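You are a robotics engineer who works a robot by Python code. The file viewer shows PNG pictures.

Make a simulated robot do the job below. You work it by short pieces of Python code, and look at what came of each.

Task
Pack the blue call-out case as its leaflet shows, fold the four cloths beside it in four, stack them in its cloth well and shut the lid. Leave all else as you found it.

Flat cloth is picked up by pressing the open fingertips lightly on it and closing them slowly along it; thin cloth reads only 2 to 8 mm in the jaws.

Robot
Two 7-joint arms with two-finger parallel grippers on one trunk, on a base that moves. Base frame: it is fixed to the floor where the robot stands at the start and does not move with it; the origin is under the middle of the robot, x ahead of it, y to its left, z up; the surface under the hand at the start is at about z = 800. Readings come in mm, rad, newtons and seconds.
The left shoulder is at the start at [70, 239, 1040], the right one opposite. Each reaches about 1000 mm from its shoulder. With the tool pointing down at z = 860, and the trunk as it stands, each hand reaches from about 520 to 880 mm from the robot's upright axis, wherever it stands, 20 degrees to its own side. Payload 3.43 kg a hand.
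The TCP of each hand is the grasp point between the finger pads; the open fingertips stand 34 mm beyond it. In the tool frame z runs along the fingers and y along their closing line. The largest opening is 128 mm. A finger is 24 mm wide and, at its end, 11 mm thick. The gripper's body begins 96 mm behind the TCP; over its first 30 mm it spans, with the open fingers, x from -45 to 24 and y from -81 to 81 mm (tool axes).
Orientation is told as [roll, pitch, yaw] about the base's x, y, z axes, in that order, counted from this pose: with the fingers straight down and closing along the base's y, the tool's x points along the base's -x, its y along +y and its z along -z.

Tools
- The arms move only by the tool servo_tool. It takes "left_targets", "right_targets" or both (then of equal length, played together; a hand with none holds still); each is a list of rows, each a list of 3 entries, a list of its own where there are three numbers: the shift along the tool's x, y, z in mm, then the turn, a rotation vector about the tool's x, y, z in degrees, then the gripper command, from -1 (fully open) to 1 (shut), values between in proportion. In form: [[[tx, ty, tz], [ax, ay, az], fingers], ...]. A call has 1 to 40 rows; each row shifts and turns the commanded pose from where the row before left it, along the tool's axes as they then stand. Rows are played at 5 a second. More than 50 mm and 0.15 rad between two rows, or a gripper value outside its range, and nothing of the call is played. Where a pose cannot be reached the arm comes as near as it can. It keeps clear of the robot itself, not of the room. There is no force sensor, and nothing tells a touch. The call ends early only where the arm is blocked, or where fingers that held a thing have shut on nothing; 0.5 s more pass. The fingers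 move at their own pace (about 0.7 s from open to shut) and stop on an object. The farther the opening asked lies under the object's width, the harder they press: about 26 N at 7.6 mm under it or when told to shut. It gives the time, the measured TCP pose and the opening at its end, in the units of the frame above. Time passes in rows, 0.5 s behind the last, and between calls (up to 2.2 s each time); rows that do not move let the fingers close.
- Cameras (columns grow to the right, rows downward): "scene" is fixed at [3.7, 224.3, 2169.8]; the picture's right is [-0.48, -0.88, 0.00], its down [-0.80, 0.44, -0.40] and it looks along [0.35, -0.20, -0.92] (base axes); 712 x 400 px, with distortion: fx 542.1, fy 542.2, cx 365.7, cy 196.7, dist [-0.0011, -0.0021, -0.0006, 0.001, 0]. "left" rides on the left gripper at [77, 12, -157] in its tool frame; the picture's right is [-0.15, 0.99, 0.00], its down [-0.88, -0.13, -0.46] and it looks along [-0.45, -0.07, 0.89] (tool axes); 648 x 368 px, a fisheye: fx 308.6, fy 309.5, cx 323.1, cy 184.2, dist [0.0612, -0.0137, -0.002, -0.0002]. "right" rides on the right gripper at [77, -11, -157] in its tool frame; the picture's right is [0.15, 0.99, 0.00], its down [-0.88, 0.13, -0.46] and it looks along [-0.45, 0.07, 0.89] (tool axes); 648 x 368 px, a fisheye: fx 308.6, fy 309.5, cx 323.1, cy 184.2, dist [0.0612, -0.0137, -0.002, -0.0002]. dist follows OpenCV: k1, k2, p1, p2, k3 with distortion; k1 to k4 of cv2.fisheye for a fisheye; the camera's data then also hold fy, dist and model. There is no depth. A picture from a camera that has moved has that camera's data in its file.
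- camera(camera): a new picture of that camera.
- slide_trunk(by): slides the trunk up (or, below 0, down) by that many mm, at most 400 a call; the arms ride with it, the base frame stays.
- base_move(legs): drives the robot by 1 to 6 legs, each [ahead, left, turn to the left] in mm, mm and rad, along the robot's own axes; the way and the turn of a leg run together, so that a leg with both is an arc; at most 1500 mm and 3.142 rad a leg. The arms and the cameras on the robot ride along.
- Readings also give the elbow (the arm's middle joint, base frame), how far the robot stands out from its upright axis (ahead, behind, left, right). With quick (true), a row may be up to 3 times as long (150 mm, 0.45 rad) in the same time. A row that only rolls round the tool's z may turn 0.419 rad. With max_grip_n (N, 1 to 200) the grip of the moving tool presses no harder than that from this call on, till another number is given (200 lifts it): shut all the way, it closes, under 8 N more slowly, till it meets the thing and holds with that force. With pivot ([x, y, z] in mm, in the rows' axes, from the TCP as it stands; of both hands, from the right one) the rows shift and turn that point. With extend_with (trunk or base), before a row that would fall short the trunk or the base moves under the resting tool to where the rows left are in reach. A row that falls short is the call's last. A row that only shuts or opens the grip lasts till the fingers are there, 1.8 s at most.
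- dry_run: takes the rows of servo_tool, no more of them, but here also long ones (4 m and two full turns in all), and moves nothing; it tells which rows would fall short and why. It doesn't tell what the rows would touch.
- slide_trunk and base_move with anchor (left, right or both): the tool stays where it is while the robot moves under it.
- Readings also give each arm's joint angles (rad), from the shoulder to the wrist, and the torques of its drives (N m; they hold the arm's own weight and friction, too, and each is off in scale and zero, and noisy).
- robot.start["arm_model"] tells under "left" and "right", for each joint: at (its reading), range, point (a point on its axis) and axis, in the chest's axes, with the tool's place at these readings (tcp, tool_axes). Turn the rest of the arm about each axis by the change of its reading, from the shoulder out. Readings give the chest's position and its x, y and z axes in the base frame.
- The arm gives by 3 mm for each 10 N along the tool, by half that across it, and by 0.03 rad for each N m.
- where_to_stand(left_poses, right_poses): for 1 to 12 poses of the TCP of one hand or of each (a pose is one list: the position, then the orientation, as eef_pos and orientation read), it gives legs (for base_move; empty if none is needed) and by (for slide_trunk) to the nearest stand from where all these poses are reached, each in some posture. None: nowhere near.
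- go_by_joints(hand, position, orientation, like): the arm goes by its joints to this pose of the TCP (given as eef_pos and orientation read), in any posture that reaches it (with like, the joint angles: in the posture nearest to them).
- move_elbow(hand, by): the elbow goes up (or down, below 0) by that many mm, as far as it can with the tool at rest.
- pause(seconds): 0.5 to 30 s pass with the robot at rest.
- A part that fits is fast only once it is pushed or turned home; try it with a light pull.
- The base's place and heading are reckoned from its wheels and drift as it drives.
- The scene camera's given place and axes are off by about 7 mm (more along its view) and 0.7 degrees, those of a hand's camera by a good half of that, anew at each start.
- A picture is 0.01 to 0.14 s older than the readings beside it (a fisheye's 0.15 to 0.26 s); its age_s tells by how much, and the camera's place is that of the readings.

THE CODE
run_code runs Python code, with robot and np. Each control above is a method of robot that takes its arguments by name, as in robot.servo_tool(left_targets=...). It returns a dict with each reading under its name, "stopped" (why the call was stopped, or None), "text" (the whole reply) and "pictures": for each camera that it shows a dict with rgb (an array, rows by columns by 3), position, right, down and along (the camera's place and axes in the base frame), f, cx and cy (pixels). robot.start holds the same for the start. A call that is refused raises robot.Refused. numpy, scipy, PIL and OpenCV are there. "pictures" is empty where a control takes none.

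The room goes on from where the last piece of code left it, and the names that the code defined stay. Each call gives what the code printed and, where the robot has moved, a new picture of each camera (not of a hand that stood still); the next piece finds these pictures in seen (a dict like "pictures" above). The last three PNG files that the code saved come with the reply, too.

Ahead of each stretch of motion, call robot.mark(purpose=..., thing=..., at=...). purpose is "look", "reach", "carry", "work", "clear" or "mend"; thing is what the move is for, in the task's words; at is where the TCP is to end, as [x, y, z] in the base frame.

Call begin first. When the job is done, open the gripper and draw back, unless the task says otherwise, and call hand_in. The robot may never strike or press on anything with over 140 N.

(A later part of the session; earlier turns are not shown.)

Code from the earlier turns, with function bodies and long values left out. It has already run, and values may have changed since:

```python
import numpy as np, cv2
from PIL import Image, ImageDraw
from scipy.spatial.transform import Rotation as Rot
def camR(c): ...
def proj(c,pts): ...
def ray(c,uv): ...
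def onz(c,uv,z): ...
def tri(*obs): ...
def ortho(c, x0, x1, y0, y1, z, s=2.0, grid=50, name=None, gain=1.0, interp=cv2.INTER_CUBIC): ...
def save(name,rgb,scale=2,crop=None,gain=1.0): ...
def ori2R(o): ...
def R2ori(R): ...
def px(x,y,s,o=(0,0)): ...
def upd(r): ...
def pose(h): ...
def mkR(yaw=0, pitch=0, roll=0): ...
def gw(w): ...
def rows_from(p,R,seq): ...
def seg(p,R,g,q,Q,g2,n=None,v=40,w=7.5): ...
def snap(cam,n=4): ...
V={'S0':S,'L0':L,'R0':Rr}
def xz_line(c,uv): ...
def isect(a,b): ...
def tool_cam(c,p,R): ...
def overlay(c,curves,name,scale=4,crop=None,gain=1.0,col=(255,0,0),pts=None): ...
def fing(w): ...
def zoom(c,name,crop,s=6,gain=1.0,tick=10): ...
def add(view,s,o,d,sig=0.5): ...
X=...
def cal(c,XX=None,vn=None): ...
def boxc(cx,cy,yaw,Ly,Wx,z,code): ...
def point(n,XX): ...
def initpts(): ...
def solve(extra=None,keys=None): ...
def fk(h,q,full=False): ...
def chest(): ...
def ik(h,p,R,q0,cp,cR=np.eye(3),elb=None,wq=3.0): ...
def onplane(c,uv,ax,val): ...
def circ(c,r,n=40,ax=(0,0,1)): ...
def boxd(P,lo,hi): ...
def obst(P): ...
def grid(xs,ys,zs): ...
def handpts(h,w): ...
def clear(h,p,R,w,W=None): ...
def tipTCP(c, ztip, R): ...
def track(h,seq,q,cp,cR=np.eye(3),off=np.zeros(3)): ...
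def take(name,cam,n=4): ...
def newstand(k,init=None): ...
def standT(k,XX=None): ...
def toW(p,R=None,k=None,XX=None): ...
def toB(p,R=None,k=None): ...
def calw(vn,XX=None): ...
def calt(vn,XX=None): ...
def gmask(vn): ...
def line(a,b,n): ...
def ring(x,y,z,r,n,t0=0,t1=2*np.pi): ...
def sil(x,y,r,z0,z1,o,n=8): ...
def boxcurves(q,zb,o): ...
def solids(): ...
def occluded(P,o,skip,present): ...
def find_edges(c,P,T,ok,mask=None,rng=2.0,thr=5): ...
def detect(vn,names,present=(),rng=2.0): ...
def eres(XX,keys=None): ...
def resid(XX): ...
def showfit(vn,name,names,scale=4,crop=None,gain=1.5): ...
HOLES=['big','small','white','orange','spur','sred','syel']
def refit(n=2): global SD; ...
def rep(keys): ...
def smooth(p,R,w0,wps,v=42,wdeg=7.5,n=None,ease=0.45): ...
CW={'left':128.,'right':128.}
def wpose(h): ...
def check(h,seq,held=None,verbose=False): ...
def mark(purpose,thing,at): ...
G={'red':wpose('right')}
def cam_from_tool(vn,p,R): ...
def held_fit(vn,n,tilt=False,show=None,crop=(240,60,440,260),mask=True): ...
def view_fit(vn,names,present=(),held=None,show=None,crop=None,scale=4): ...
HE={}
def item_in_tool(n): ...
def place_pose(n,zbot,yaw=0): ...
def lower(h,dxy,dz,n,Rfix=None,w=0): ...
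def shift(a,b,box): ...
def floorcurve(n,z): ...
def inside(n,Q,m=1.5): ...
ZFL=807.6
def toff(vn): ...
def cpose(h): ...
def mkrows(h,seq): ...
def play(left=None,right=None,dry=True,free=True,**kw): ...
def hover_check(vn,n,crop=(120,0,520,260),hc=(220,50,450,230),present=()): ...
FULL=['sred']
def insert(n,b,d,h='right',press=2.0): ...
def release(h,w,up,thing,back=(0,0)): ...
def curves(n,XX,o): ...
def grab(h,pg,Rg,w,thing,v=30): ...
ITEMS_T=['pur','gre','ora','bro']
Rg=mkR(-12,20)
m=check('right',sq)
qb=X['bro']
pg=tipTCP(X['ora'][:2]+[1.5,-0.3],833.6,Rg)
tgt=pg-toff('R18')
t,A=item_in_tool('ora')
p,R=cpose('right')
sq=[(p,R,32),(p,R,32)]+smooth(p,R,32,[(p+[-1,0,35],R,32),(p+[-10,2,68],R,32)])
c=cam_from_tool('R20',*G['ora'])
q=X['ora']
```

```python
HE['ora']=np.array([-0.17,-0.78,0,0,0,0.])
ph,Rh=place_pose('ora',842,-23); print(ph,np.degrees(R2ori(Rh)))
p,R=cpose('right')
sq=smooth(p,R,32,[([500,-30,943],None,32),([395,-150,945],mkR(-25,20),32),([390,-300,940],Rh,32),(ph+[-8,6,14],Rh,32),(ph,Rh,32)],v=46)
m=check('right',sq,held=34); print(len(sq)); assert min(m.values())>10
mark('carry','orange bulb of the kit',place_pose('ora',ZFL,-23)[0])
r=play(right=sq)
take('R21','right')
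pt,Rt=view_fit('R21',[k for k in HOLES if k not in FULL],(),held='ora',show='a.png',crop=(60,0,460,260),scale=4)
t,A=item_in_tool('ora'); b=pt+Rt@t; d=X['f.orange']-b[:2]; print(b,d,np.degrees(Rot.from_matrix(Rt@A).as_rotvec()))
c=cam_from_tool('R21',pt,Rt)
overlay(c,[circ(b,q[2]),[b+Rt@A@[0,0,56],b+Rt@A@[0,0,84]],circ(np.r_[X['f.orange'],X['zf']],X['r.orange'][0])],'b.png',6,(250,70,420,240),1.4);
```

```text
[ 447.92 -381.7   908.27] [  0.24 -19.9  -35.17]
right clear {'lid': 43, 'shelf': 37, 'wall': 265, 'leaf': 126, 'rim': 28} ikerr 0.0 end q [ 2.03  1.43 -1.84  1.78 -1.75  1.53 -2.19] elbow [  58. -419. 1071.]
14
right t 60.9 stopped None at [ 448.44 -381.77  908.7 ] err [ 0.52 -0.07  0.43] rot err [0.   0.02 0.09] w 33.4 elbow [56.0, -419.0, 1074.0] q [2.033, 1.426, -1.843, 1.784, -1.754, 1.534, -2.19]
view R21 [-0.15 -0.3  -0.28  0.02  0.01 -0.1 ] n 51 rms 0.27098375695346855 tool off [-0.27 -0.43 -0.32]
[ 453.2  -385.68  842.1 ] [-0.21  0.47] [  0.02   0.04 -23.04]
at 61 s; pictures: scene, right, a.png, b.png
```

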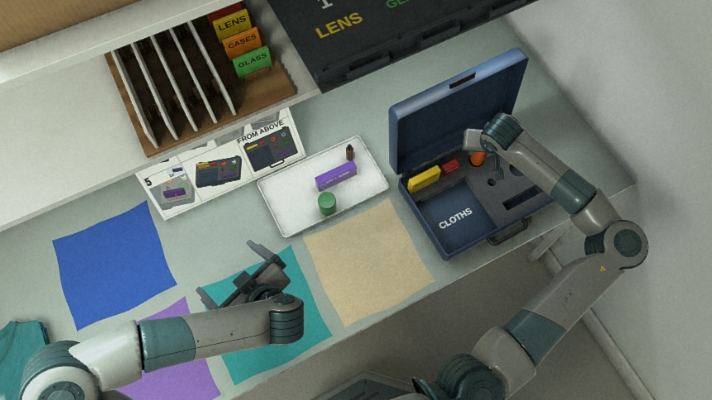

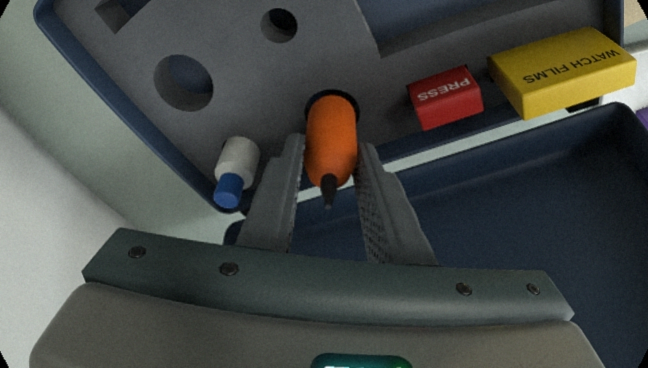

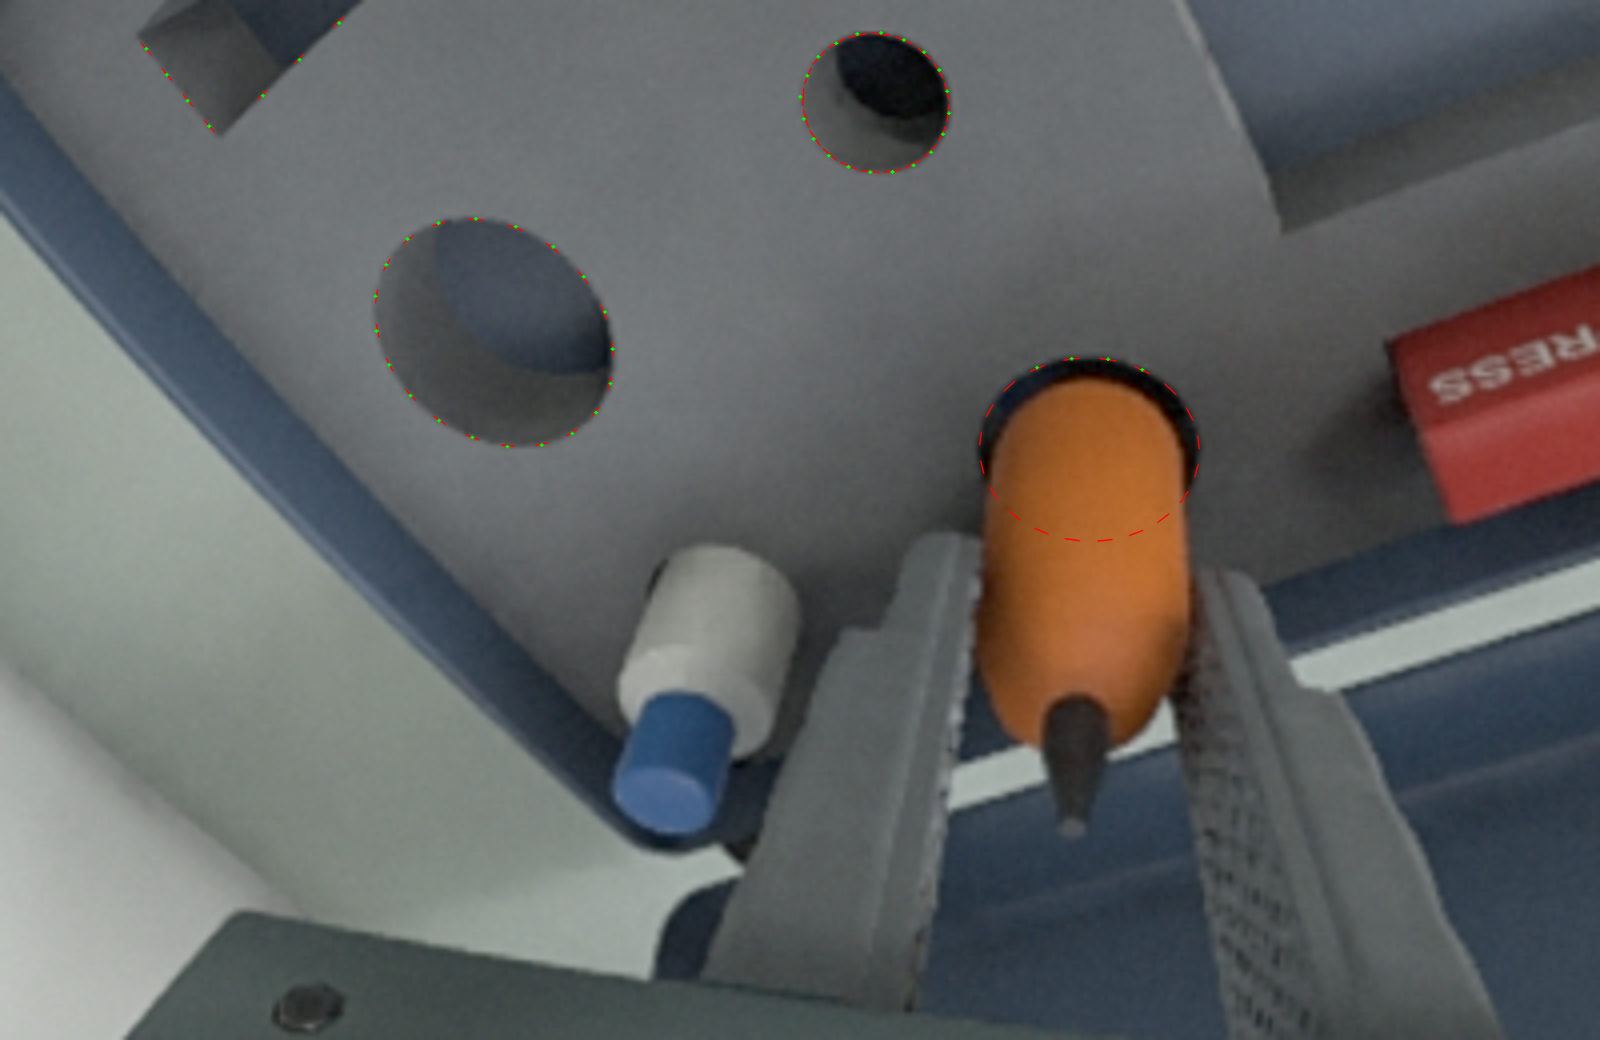

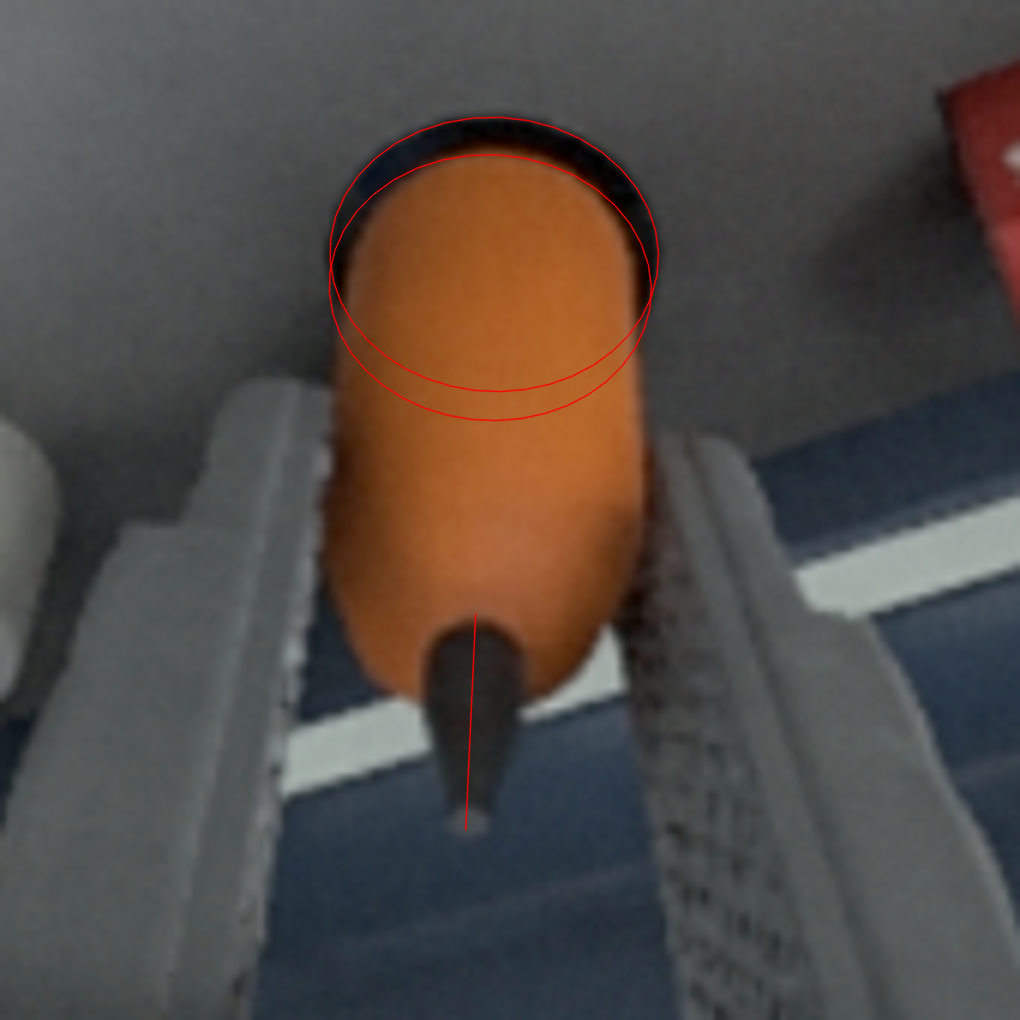

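```python
def insert(n,b,d,h='right',press=2.0,box=(312,140,350,212)):
    w=CW[h]; a=snap(h,2)
    p,R=cpose(h); z0=wpose(h)[0][2]; d3=np.r_[d,0]
    dz=b[2]-(X['zf'][0]-6)
    r=play(**{h:[(p+d3-[0,0,dz*0.25],R,w),(p+d3-[0,0,dz*0.6],R,w),(p+d3-[0,0,dz],R,w)]},dry=False,free=False)
    lag=wpose(h)[0][2]-(z0-dz); s=shift(a,snap(h,2),box); print('lag at mouth',lag,r[h+'_joint torques'],'slip px',s)
    if lag>1.5 or r['stopped'] or s is None or np.linalg.norm(s)>1.5: return False
    p,R=cpose(h); dz2=X['zf'][0]-6-ZFL+press
    r=play(**{h:[(p-[0,0,dz2*t],R,w) for t in(0.45,0.85,1)]},dry=False,free=False)
    zb=b[2]+wpose(h)[0][2]-z0; print('bottom now',zb,r[h+'_joint torques'],'slip px',shift(a,snap(h,2),box))
    return abs(zb-ZFL)<1.6
ok=insert('ora',b,np.array([0.2,0.2]),press=1.0,box=(318,165,342,212)); print(ok)
```

```text
right t 62.0 stopped None at [ 448.84 -381.27  896.2 ] err [0.56 0.25 0.54] rot err [0.   0.02 0.06] w 33.4 elbow [55.0, -419.0, 1071.0] q [2.011, 1.431, -1.85, 1.791, -1.765, 1.506, -2.182]
lag at mouth 0.23871638588298083 [8.87, -10.35, 12.61, -1.07, -0.74, -0.34, -0.07] slip px [-0.5   2.83]
False
at 62 s; pictures: scene, right
```

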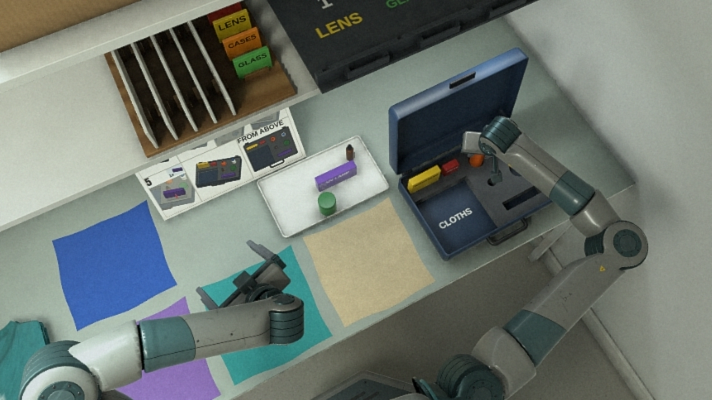

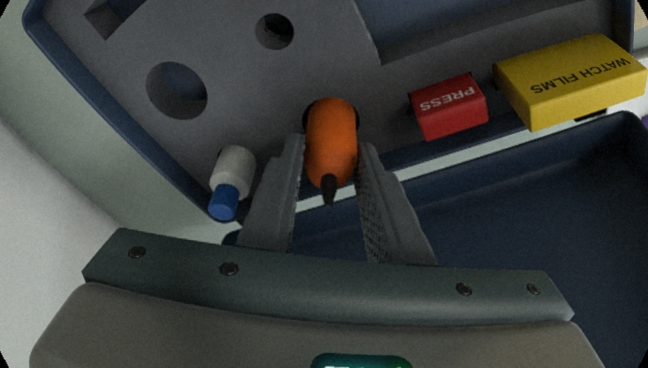

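```python
take('R22','right')
c=cam_from_tool('R22',pt,Rt)
im1=overlay(cam_from_tool('R21',pt,Rt),[circ(b,q[2]),[b+Rt@A@[0,0,56],b+Rt@A@[0,0,84]]],None,6,(270,70,400,230),1.4)
im2=overlay(c,[circ(b,q[2]),[b+Rt@A@[0,0,56],b+Rt@A@[0,0,84]]],None,6,(270,70,400,230),1.4)
Image.fromarray(np.hstack([im1,im2])).save('a.png')
```

```text
at 62 s; pictures: a.png
```

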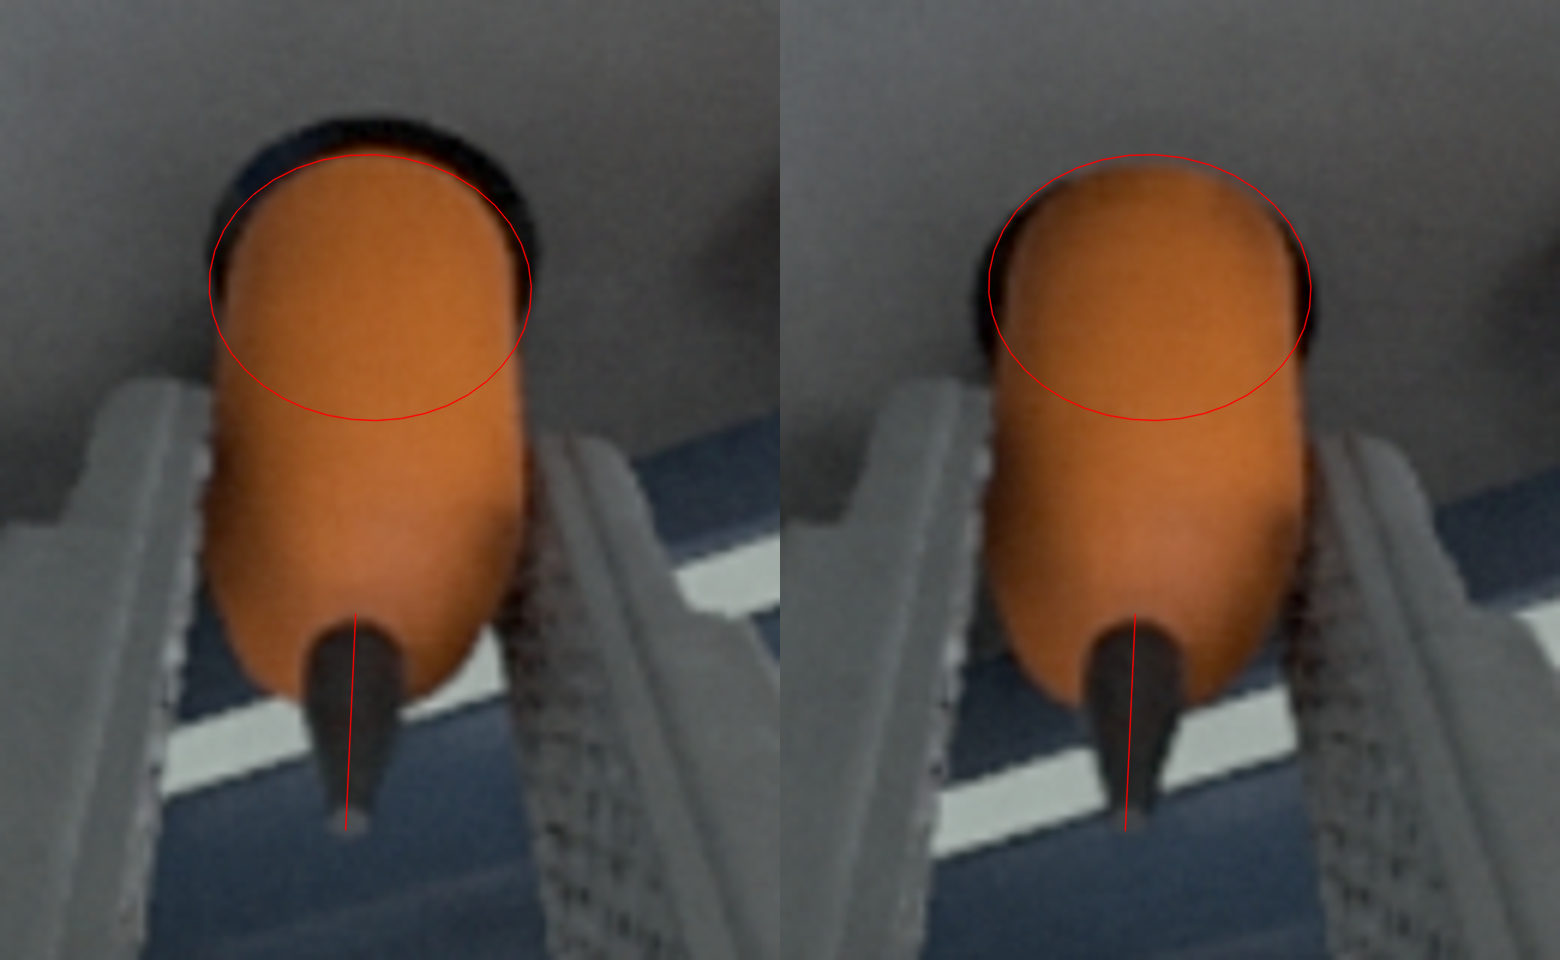

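```python
p,R=cpose('right'); dz2=X['zf'][0]-6-ZFL+1.5
r=play(right=[(p-[0,0,dz2*t],R,32) for t in(0.45,0.85,1)],dry=False,free=False)
print(r['right_joint torques'],'bottom',b[2]+wpose('right')[0][2]-908.7)
r=release('right',52,62,'orange bulb of the kit',(-8,6))
take('R23','right'); save('b.png',V['R23']['rgb'],4,(150,20,520,240),1.3)
FULL.append('orange'); ITEMS_T=['pur','gre','bro']
Rg=mkR(-25,10); pg=tipTCP(X['gre'][:2],837,Rg); print(pg)
sq=smooth(*cpose('right'),CW['right'],[([395,-290,942],mkR(-35,18),55),([400,-130,938],mkR(-30,14),62),(pg+[-22,-8,42],Rg,70)],v=47,wdeg=8)
m=check('right',sq); print(len(sq))
assert min(m.values())>10
mark('reach','green jar of the kit',pg)
r=play(right=sq)
take('R24','right')
view_fit('R24',ITEMS_T,ITEMS_T,show='a.png',crop=(130,0,480,250));
```

```text
right t 62.9 stopped None at [ 448.44 -380.97  874.6 ] err [0.16 0.55 2.2 ] rot err [-0.15 -0.02  0.02] w 33.4 elbow [53.0, -420.0, 1066.0] q [1.97, 1.44, -1.861, 1.803, -1.785, 1.461, -2.166]
[9.02, -8.39, 11.59, 0.48, -0.3, -0.27, -0.12] bottom 807.9982101488179
right t 64.1 stopped None at [ 440.72 -374.7   936.4 ] err [0.44 0.82 0.3 ] rot err [-0.11 -0.05  0.04] w 52.4 elbow [56.0, -418.0, 1077.0] q [2.04, 1.426, -1.772, 1.803, -1.737, 1.611, -2.185]
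[533.61  36.15 872.57]
right clear {'lid': 74, 'shelf': 82, 'wall': 267, 'leaf': 183, 'rim': 47} ikerr 0.0 end q [ 1.9   0.69 -1.73  1.86 -1.49  1.55 -1.55] elbow [ 307. -249. 1146.]
11
right t 67.8 stopped None at [511.69  27.77 915.2 ] err [ 0.07 -0.38  0.63] rot err [-0.04 -0.08 -0.16] w 68.4 elbow [300.0, -246.0, 1160.0] q [1.937, 0.686, -1.782, 1.862, -1.473, 1.518, -1.552]
view R24 [-0.21  1.71  0.16  0.05 -0.08 -0.02] n 73 rms 0.4665557969322893 tool off [-0.02  1.8   0.27]
at 68 s; pictures: scene, right, b.png, a.png
```

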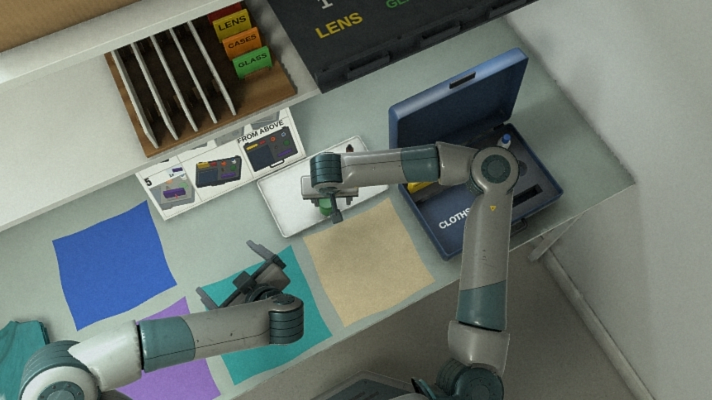

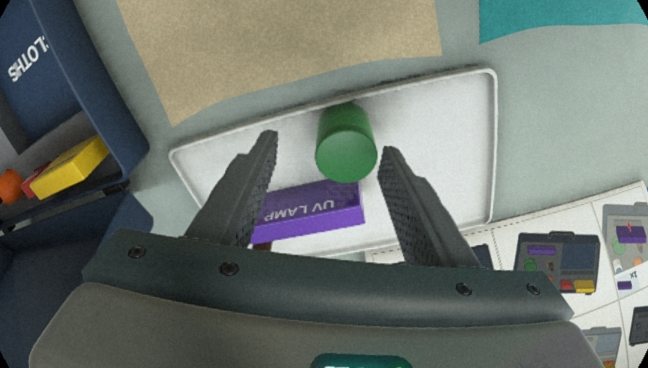

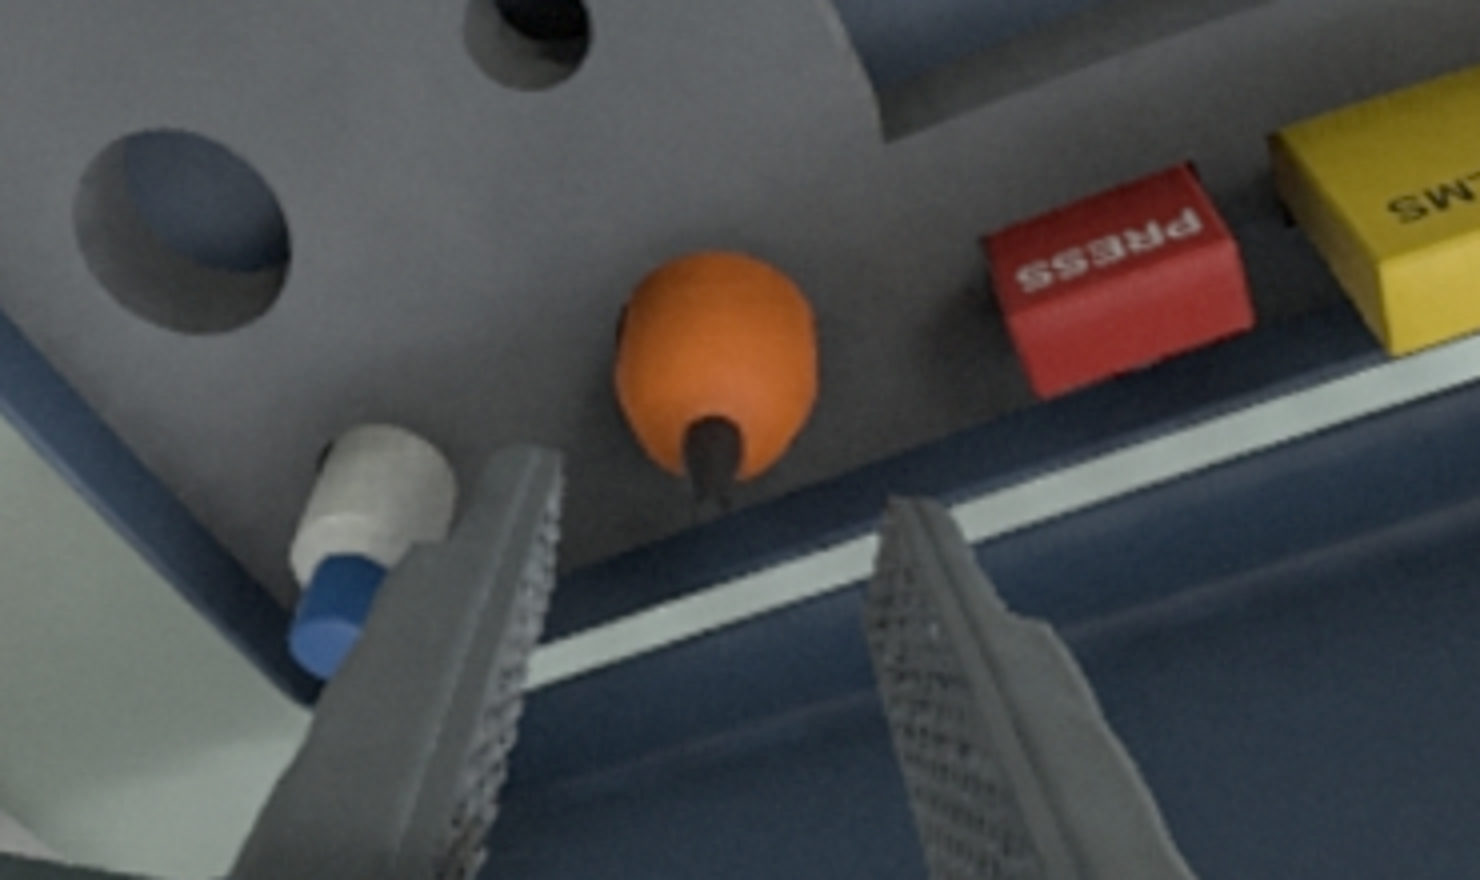

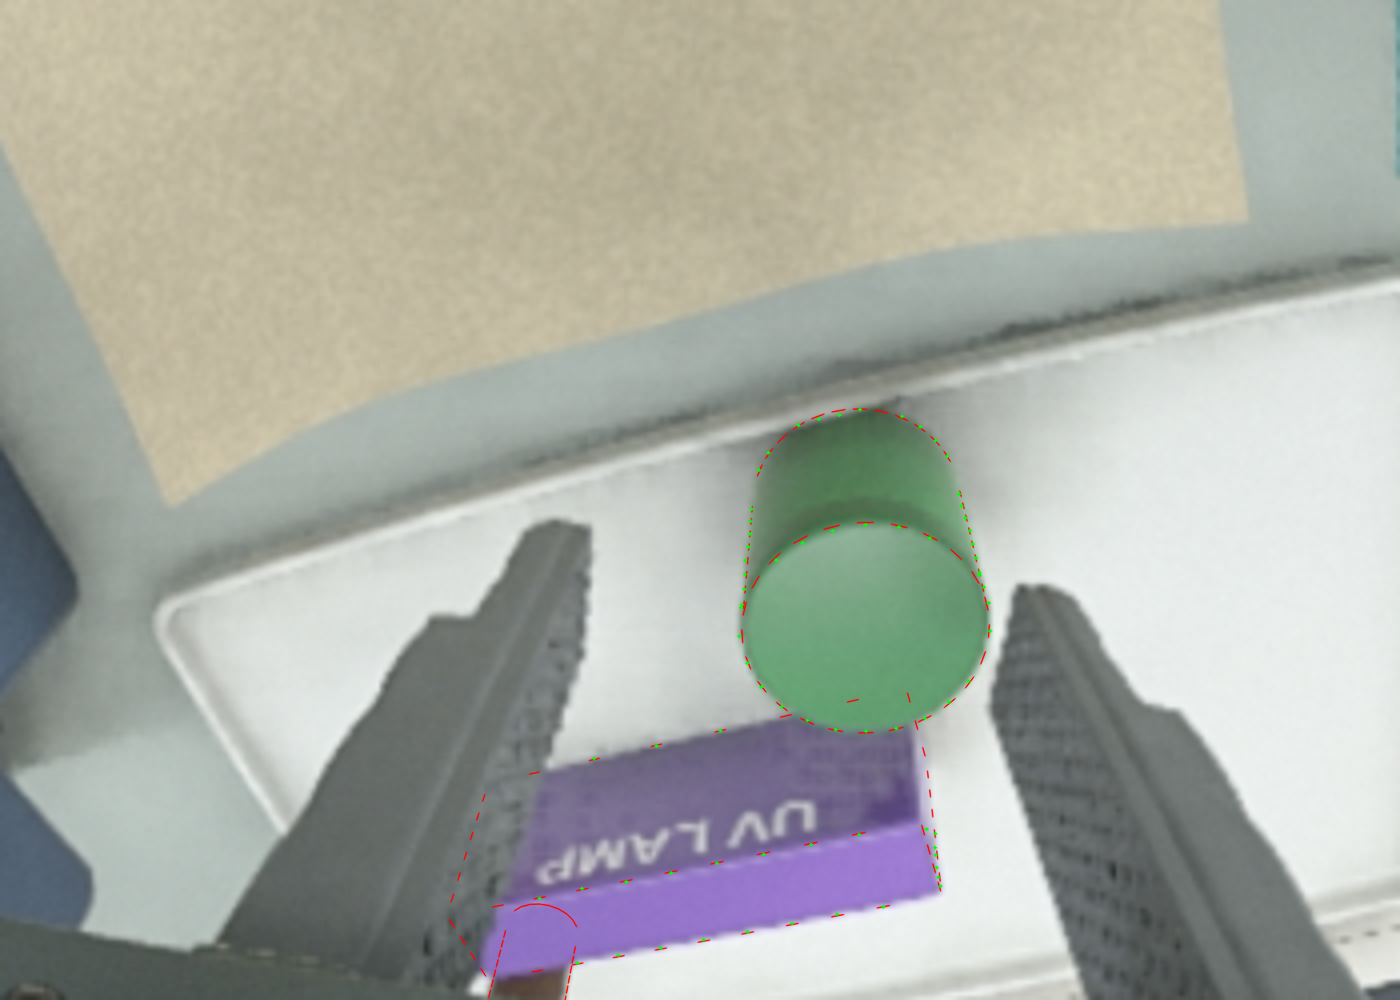

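```python
tgt=pg-toff('R24'); p,R=cpose('right')
sq=smooth(p,R,CW['right'],[(tgt+[-2,-0.5,28],Rg,68),(tgt,Rg,66)],v=28)+[(tgt,Rg,0)]
print(np.array([s[0]-tgt for s in sq]))
mark('reach','green jar of the kit',pg); r=play(right=sq,dry=False)
take('R25','right'); G['gre']=view_fit('R25',['pur','bro'],ITEMS_T)
HE['gre']=held_fit('R25','gre',show='b.png',crop=(250,70,420,240))
t,A=item_in_tool('gre'); print(t)
```

```text
[[-11.32  -3.19  37.88]
 [ -1.09  -0.27  21.75]
 [ -0.1   -0.02   6.92]
 [  0.     0.     0.  ]
 [  0.     0.     0.  ]]
right t 69.9 stopped None at [533.86  34.16 872.8 ] err [ 0.23 -0.19  0.5 ] rot err [ 0.14  0.03 -0.26] w 46.6 elbow [316.0, -235.0, 1135.0] q [1.861, 0.654, -1.799, 1.805, -1.536, 1.468, -1.569]
view R25 [-0.34  0.65 -0.21  0.05  0.01  0.06] n 16 rms 0.4992485391309053 tool off [-0.32  0.87 -0.24]
held gre [ 0.01 -0.79 -0.12 -0.03  0.08  0.  ] n 37 rms 0.6875052442473634
[ 7.77  0.16 68.5 ]
at 70 s; pictures: scene, right, b.png
```

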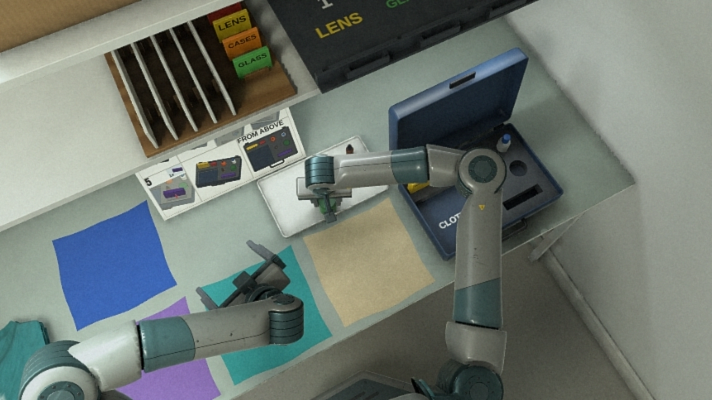

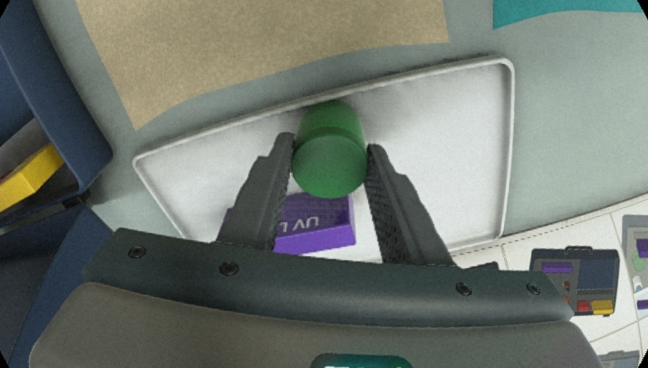

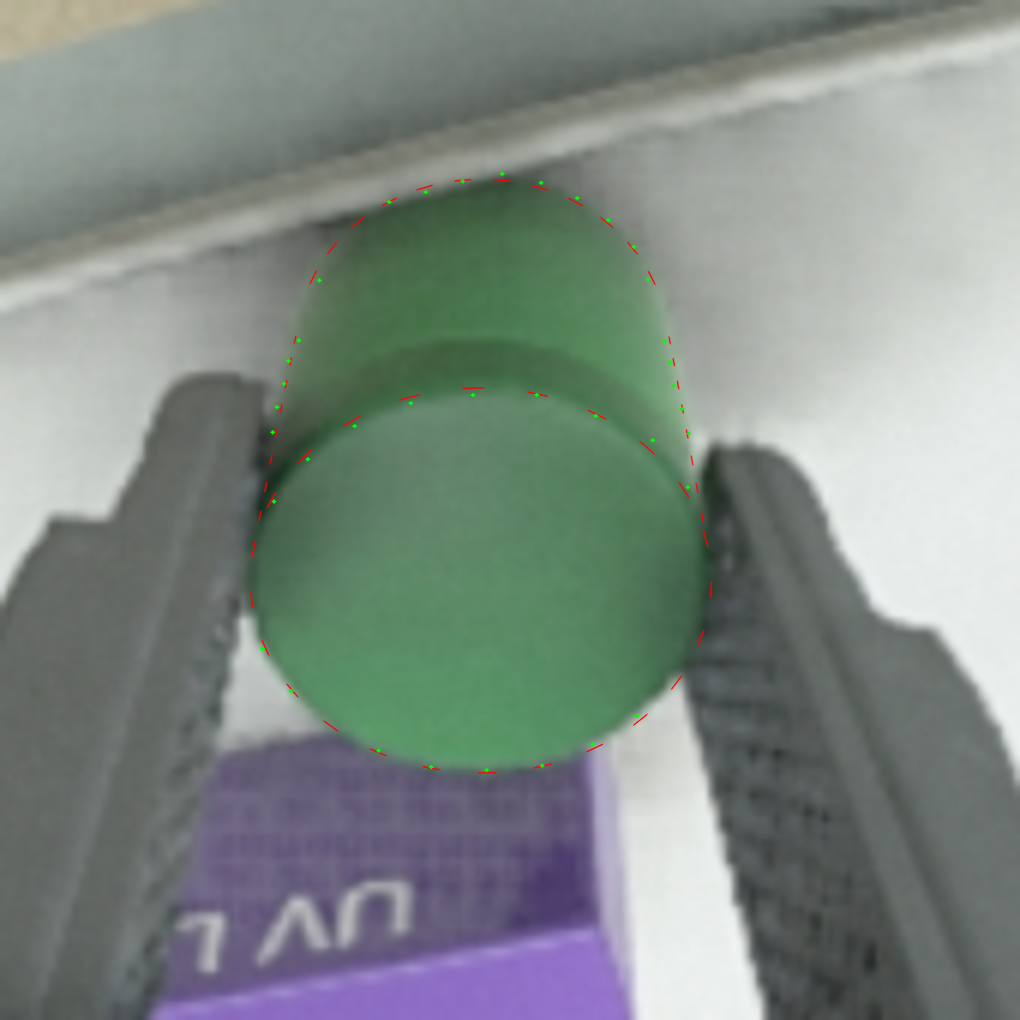

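```python
HE['gre'][3:]=0
ph,Rh=place_pose('gre',842,-30); print(ph,np.degrees(R2ori(Rh)))
p,R=cpose('right')
sq=smooth(p,R,0,[(p+[0,0,28],R,0),([465,-35,938],None,0),([385,-200,945],mkR(-40,10),0),([368,-390,937],Rh,0),(ph,Rh,0)],v=46)
m=check('right',sq,held=47); print(len(sq)); assert min(m.values())>10
mark('carry','green jar of the kit',place_pose('gre',ZFL,-30)[0])
r=play(right=sq)
b,B,d=hover_check('R26','gre',crop=(60,0,460,260),hc=(250,70,420,240))
```

```text
[ 373.99 -469.86  910.82] [  0.16  -9.89 -55.26]
right clear {'lid': 79, 'shelf': 73, 'wall': 221, 'leaf': 161, 'rim': 27} ikerr 0.0 end q [ 2.08  1.52 -1.82  1.59 -1.69  1.74 -2.14] elbow [  23. -426. 1056.]
15
right t 73.5 stopped None at [ 374.48 -470.35  910.6 ] err [ 0.49 -0.5  -0.22] rot err [-0.07 -0.14  0.2 ] w 46.6 elbow [20.0, -425.0, 1056.9] q [1.993, 1.52, -1.728, 1.593, -1.696, 1.738, -2.138]
held gre [-1.45 -0.31  0.78  0.02  0.07 -0.  ] n 38 rms 0.49620115714720403
view R26 [-0.19 -0.57 -0.91 -0.01  0.02 -0.01] n 34 rms 0.1994602734057442 tool off [-0.26 -0.6  -0.92]
bottom [ 375.97 -473.07  841.77] needs [0.65 0.04] item turn (deg about x,y,z) [ -0.01  -0.08 -29.85]
at 74 s; pictures: scene, right, b.png, a.png
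```

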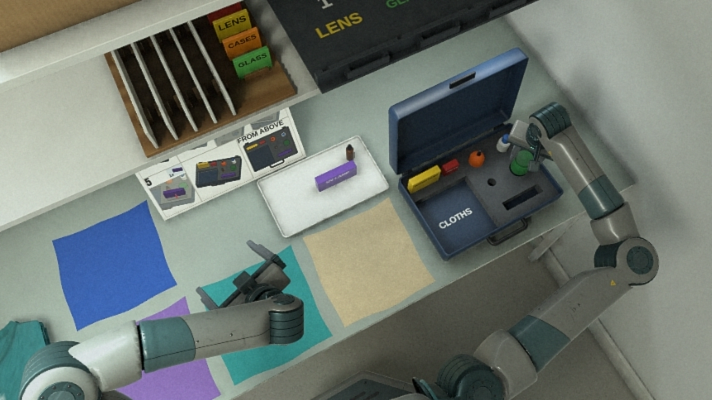

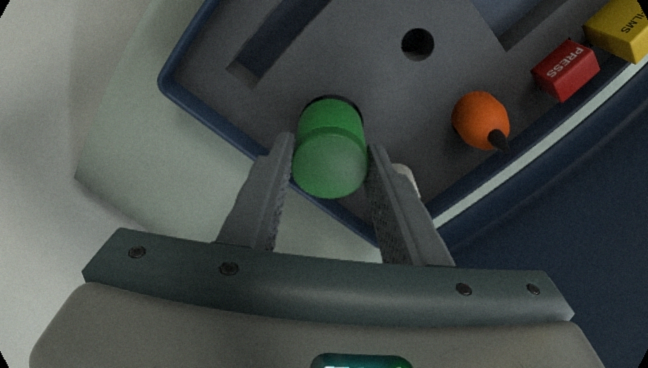

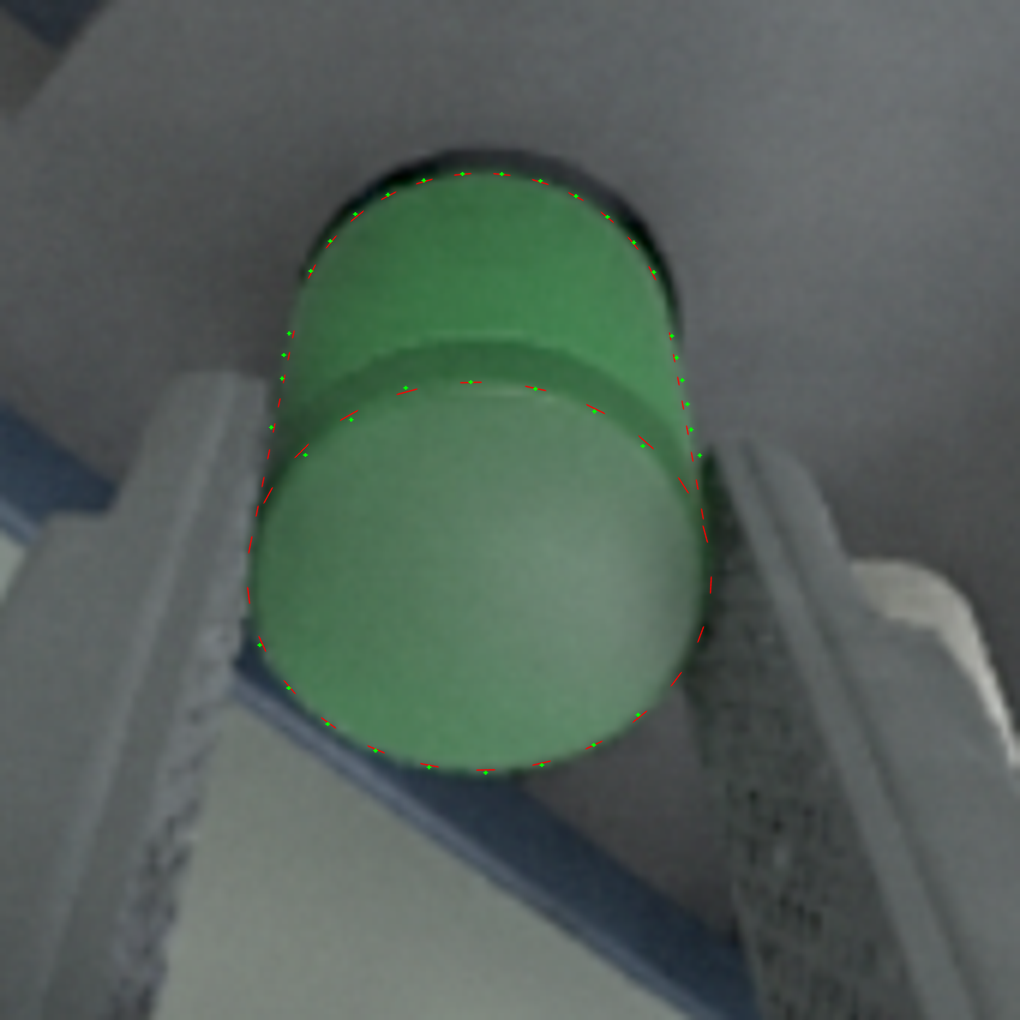

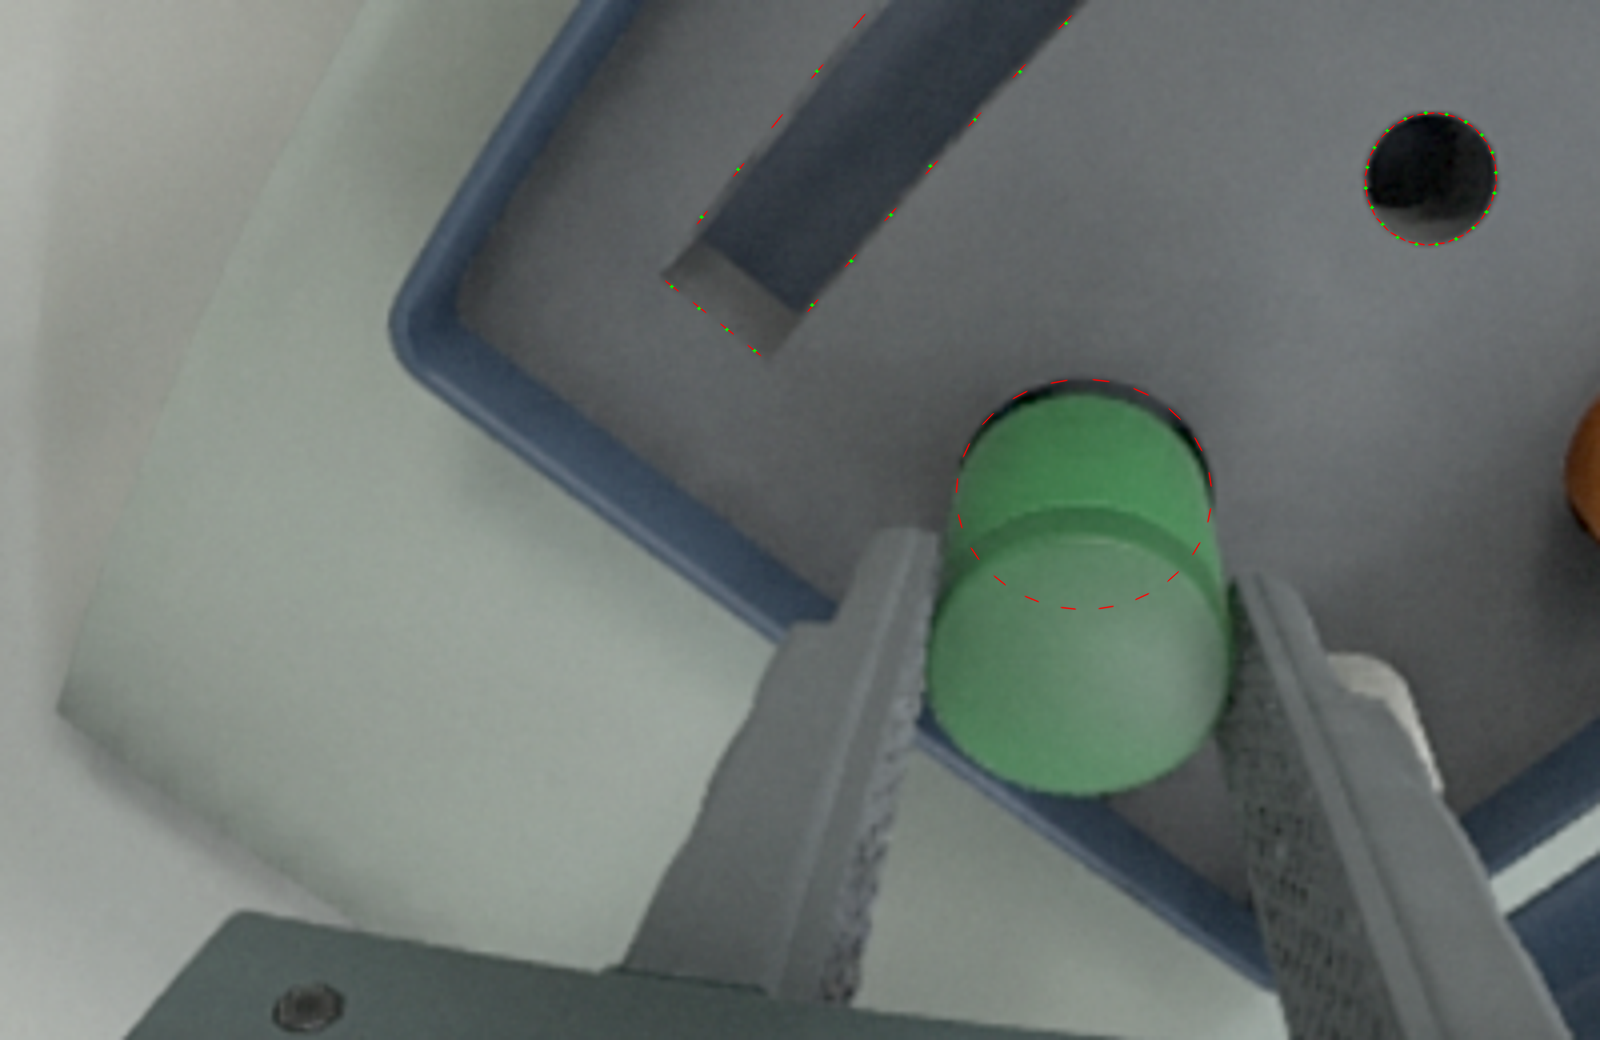

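```python
ok=insert('gre',b,np.array([0.5,0.2]),box=(310,118,352,150)); print(ok)
```

```text
right t 74.7 stopped None at [ 375.28 -470.75  898.2 ] err [ 0.64 -0.94 -0.14] rot err [-0.05 -0.1   0.14] w 46.6 elbow [18.0, -426.0, 1055.0] q [1.97, 1.527, -1.735, 1.599, -1.698, 1.709, -2.135]
lag at mouth 0.009087728755389435 [8.07, -10.07, 12.3, -0.08, -0.39, -0.08, -0.01] slip px [-0.38 -0.16]
right t 75.7 stopped None at [ 375.28 -470.15  876.8 ] err [ 0.64 -0.34  2.21] rot err [-0.16 -0.04  0.12] w 46.6 elbow [14.0, -426.0, 1051.0] q [1.932, 1.538, -1.751, 1.613, -1.705, 1.655, -2.124]
bottom now 807.9685814916901 [6.7, -8.98, 9.75, 1.57, -0.05, -0.08, 0.04] slip px [-1.78 -0.27]
True
at 76 s; pictures: scene, right
```

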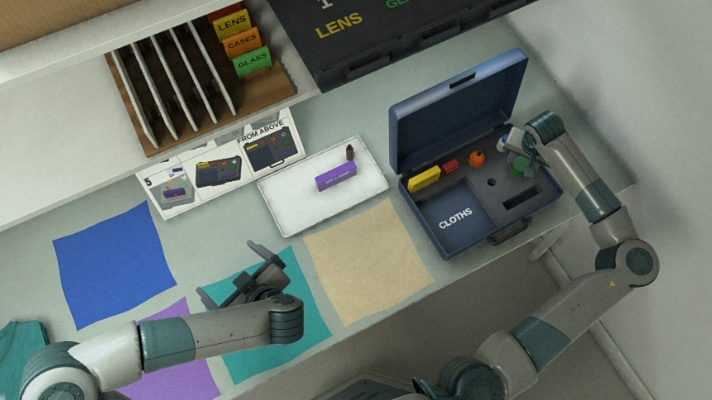

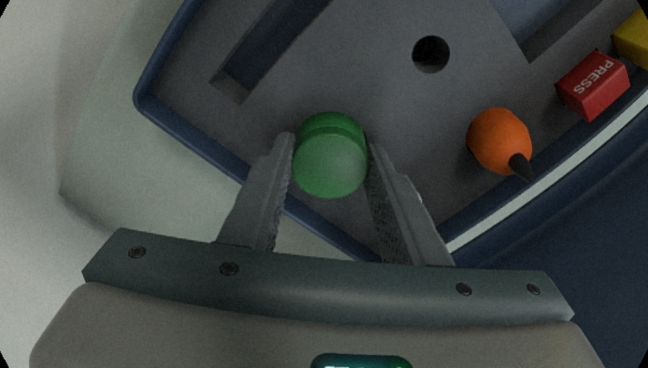

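```python
r=release('right',56,46,'green jar of the kit',(-3,5))
FULL.append('big'); ITEMS_T=['pur','bro']
for yaw,pit in[(-40,20),(-50,20),(-45,26)]:
    Rg=mkR(yaw,pit); pg=tipTCP(X['bro'][:2],835,Rg); print(pg)
    sq=smooth(*cpose('right'),CW['right'],[([365,-350,938],mkR(-55,12),52),([400,-130,942],mkR(-50,16),46),([520,-40,942],Rg,42),(pg+[-18,16,55],Rg,40)],v=47,wdeg=8)
    m=check('right',sq+[(pg,Rg,40)]); print(len(sq))
```

```text
right t 76.8 stopped None at [ 371.76 -464.86  922.7 ] err [ 0.12 -0.06  0.4 ] rot err [-0.1  -0.13  0.14] w 56.5 elbow [20.0, -425.0, 1058.0] q [1.976, 1.52, -1.676, 1.609, -1.696, 1.773, -2.128]
[637.25 -86.17 871.05]
right clear {'lid': 17, 'shelf': 40, 'wall': 253, 'leaf': 89, 'rim': 51} ikerr 0.0 end q [ 1.76  0.7  -1.73  1.5  -1.77  1.52 -1.64] elbow [ 316. -252. 1097.]
15
[638.26 -85.16 871.05]
right clear {'lid': 18, 'shelf': 39, 'wall': 253, 'leaf': 88, 'rim': 52} ikerr 0.0 end q [ 1.76  0.66 -1.74  1.46 -1.76  1.57 -1.48] elbow [ 325. -238. 1100.]
15
[636.1  -84.01 870.82]
right clear {'lid': 33, 'shelf': 53, 'wall': 256, 'leaf': 89, 'rim': 51} ikerr 0.0 end q [ 1.77  0.68 -1.77  1.56 -1.87  1.54 -1.47] elbow [ 320. -246. 1101.]
14
at 77 s; pictures: scene, right
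```

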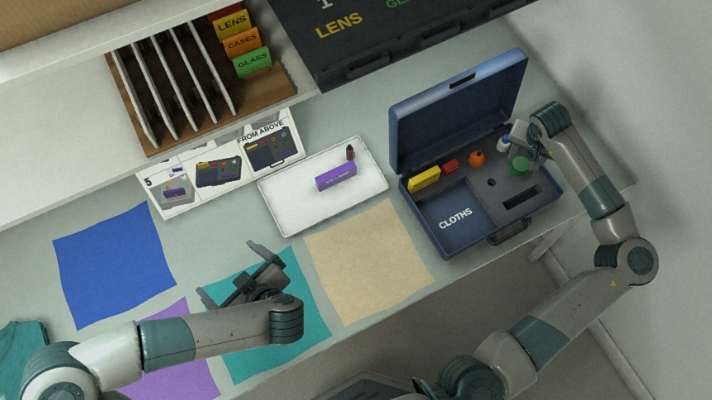

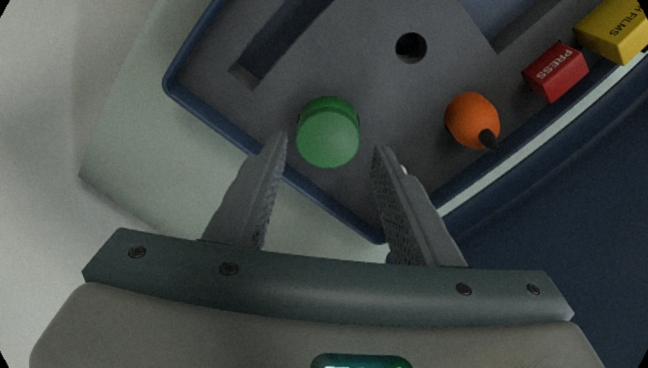

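```python
Rg=mkR(-45,25); pg=tipTCP(X['bro'][:2],835,Rg)
sq=smooth(*cpose('right'),CW['right'],[([365,-350,938],mkR(-55,13),52),([400,-130,942],mkR(-50,19),46),([520,-40,942],Rg,42),(pg+[-16,16,52],Rg,40)],v=47,wdeg=8)
mark('reach','brown bottle of the kit',pg)
r=play(right=sq)
take('R27','right')
view_fit('R27',ITEMS_T,ITEMS_T,show='a.png',crop=(180,0,530,250));
```

```text
right t 80.4 stopped None at [620.75 -67.91 922.6 ] err [ 0.39  0.36 -0.29] rot err [ 0.13 -0.02  0.06] w 41.5 elbow [312.0, -242.0, 1134.0] q [1.855, 0.672, -1.749, 1.595, -1.785, 1.614, -1.463]
view R27 [-0.42  0.75 -0.07  0.02  0.03  0.13] n 50 rms 0.4282107583803079 tool off [-0.29  1.02 -0.15]
at 80 s; pictures: scene, right, a.png
```

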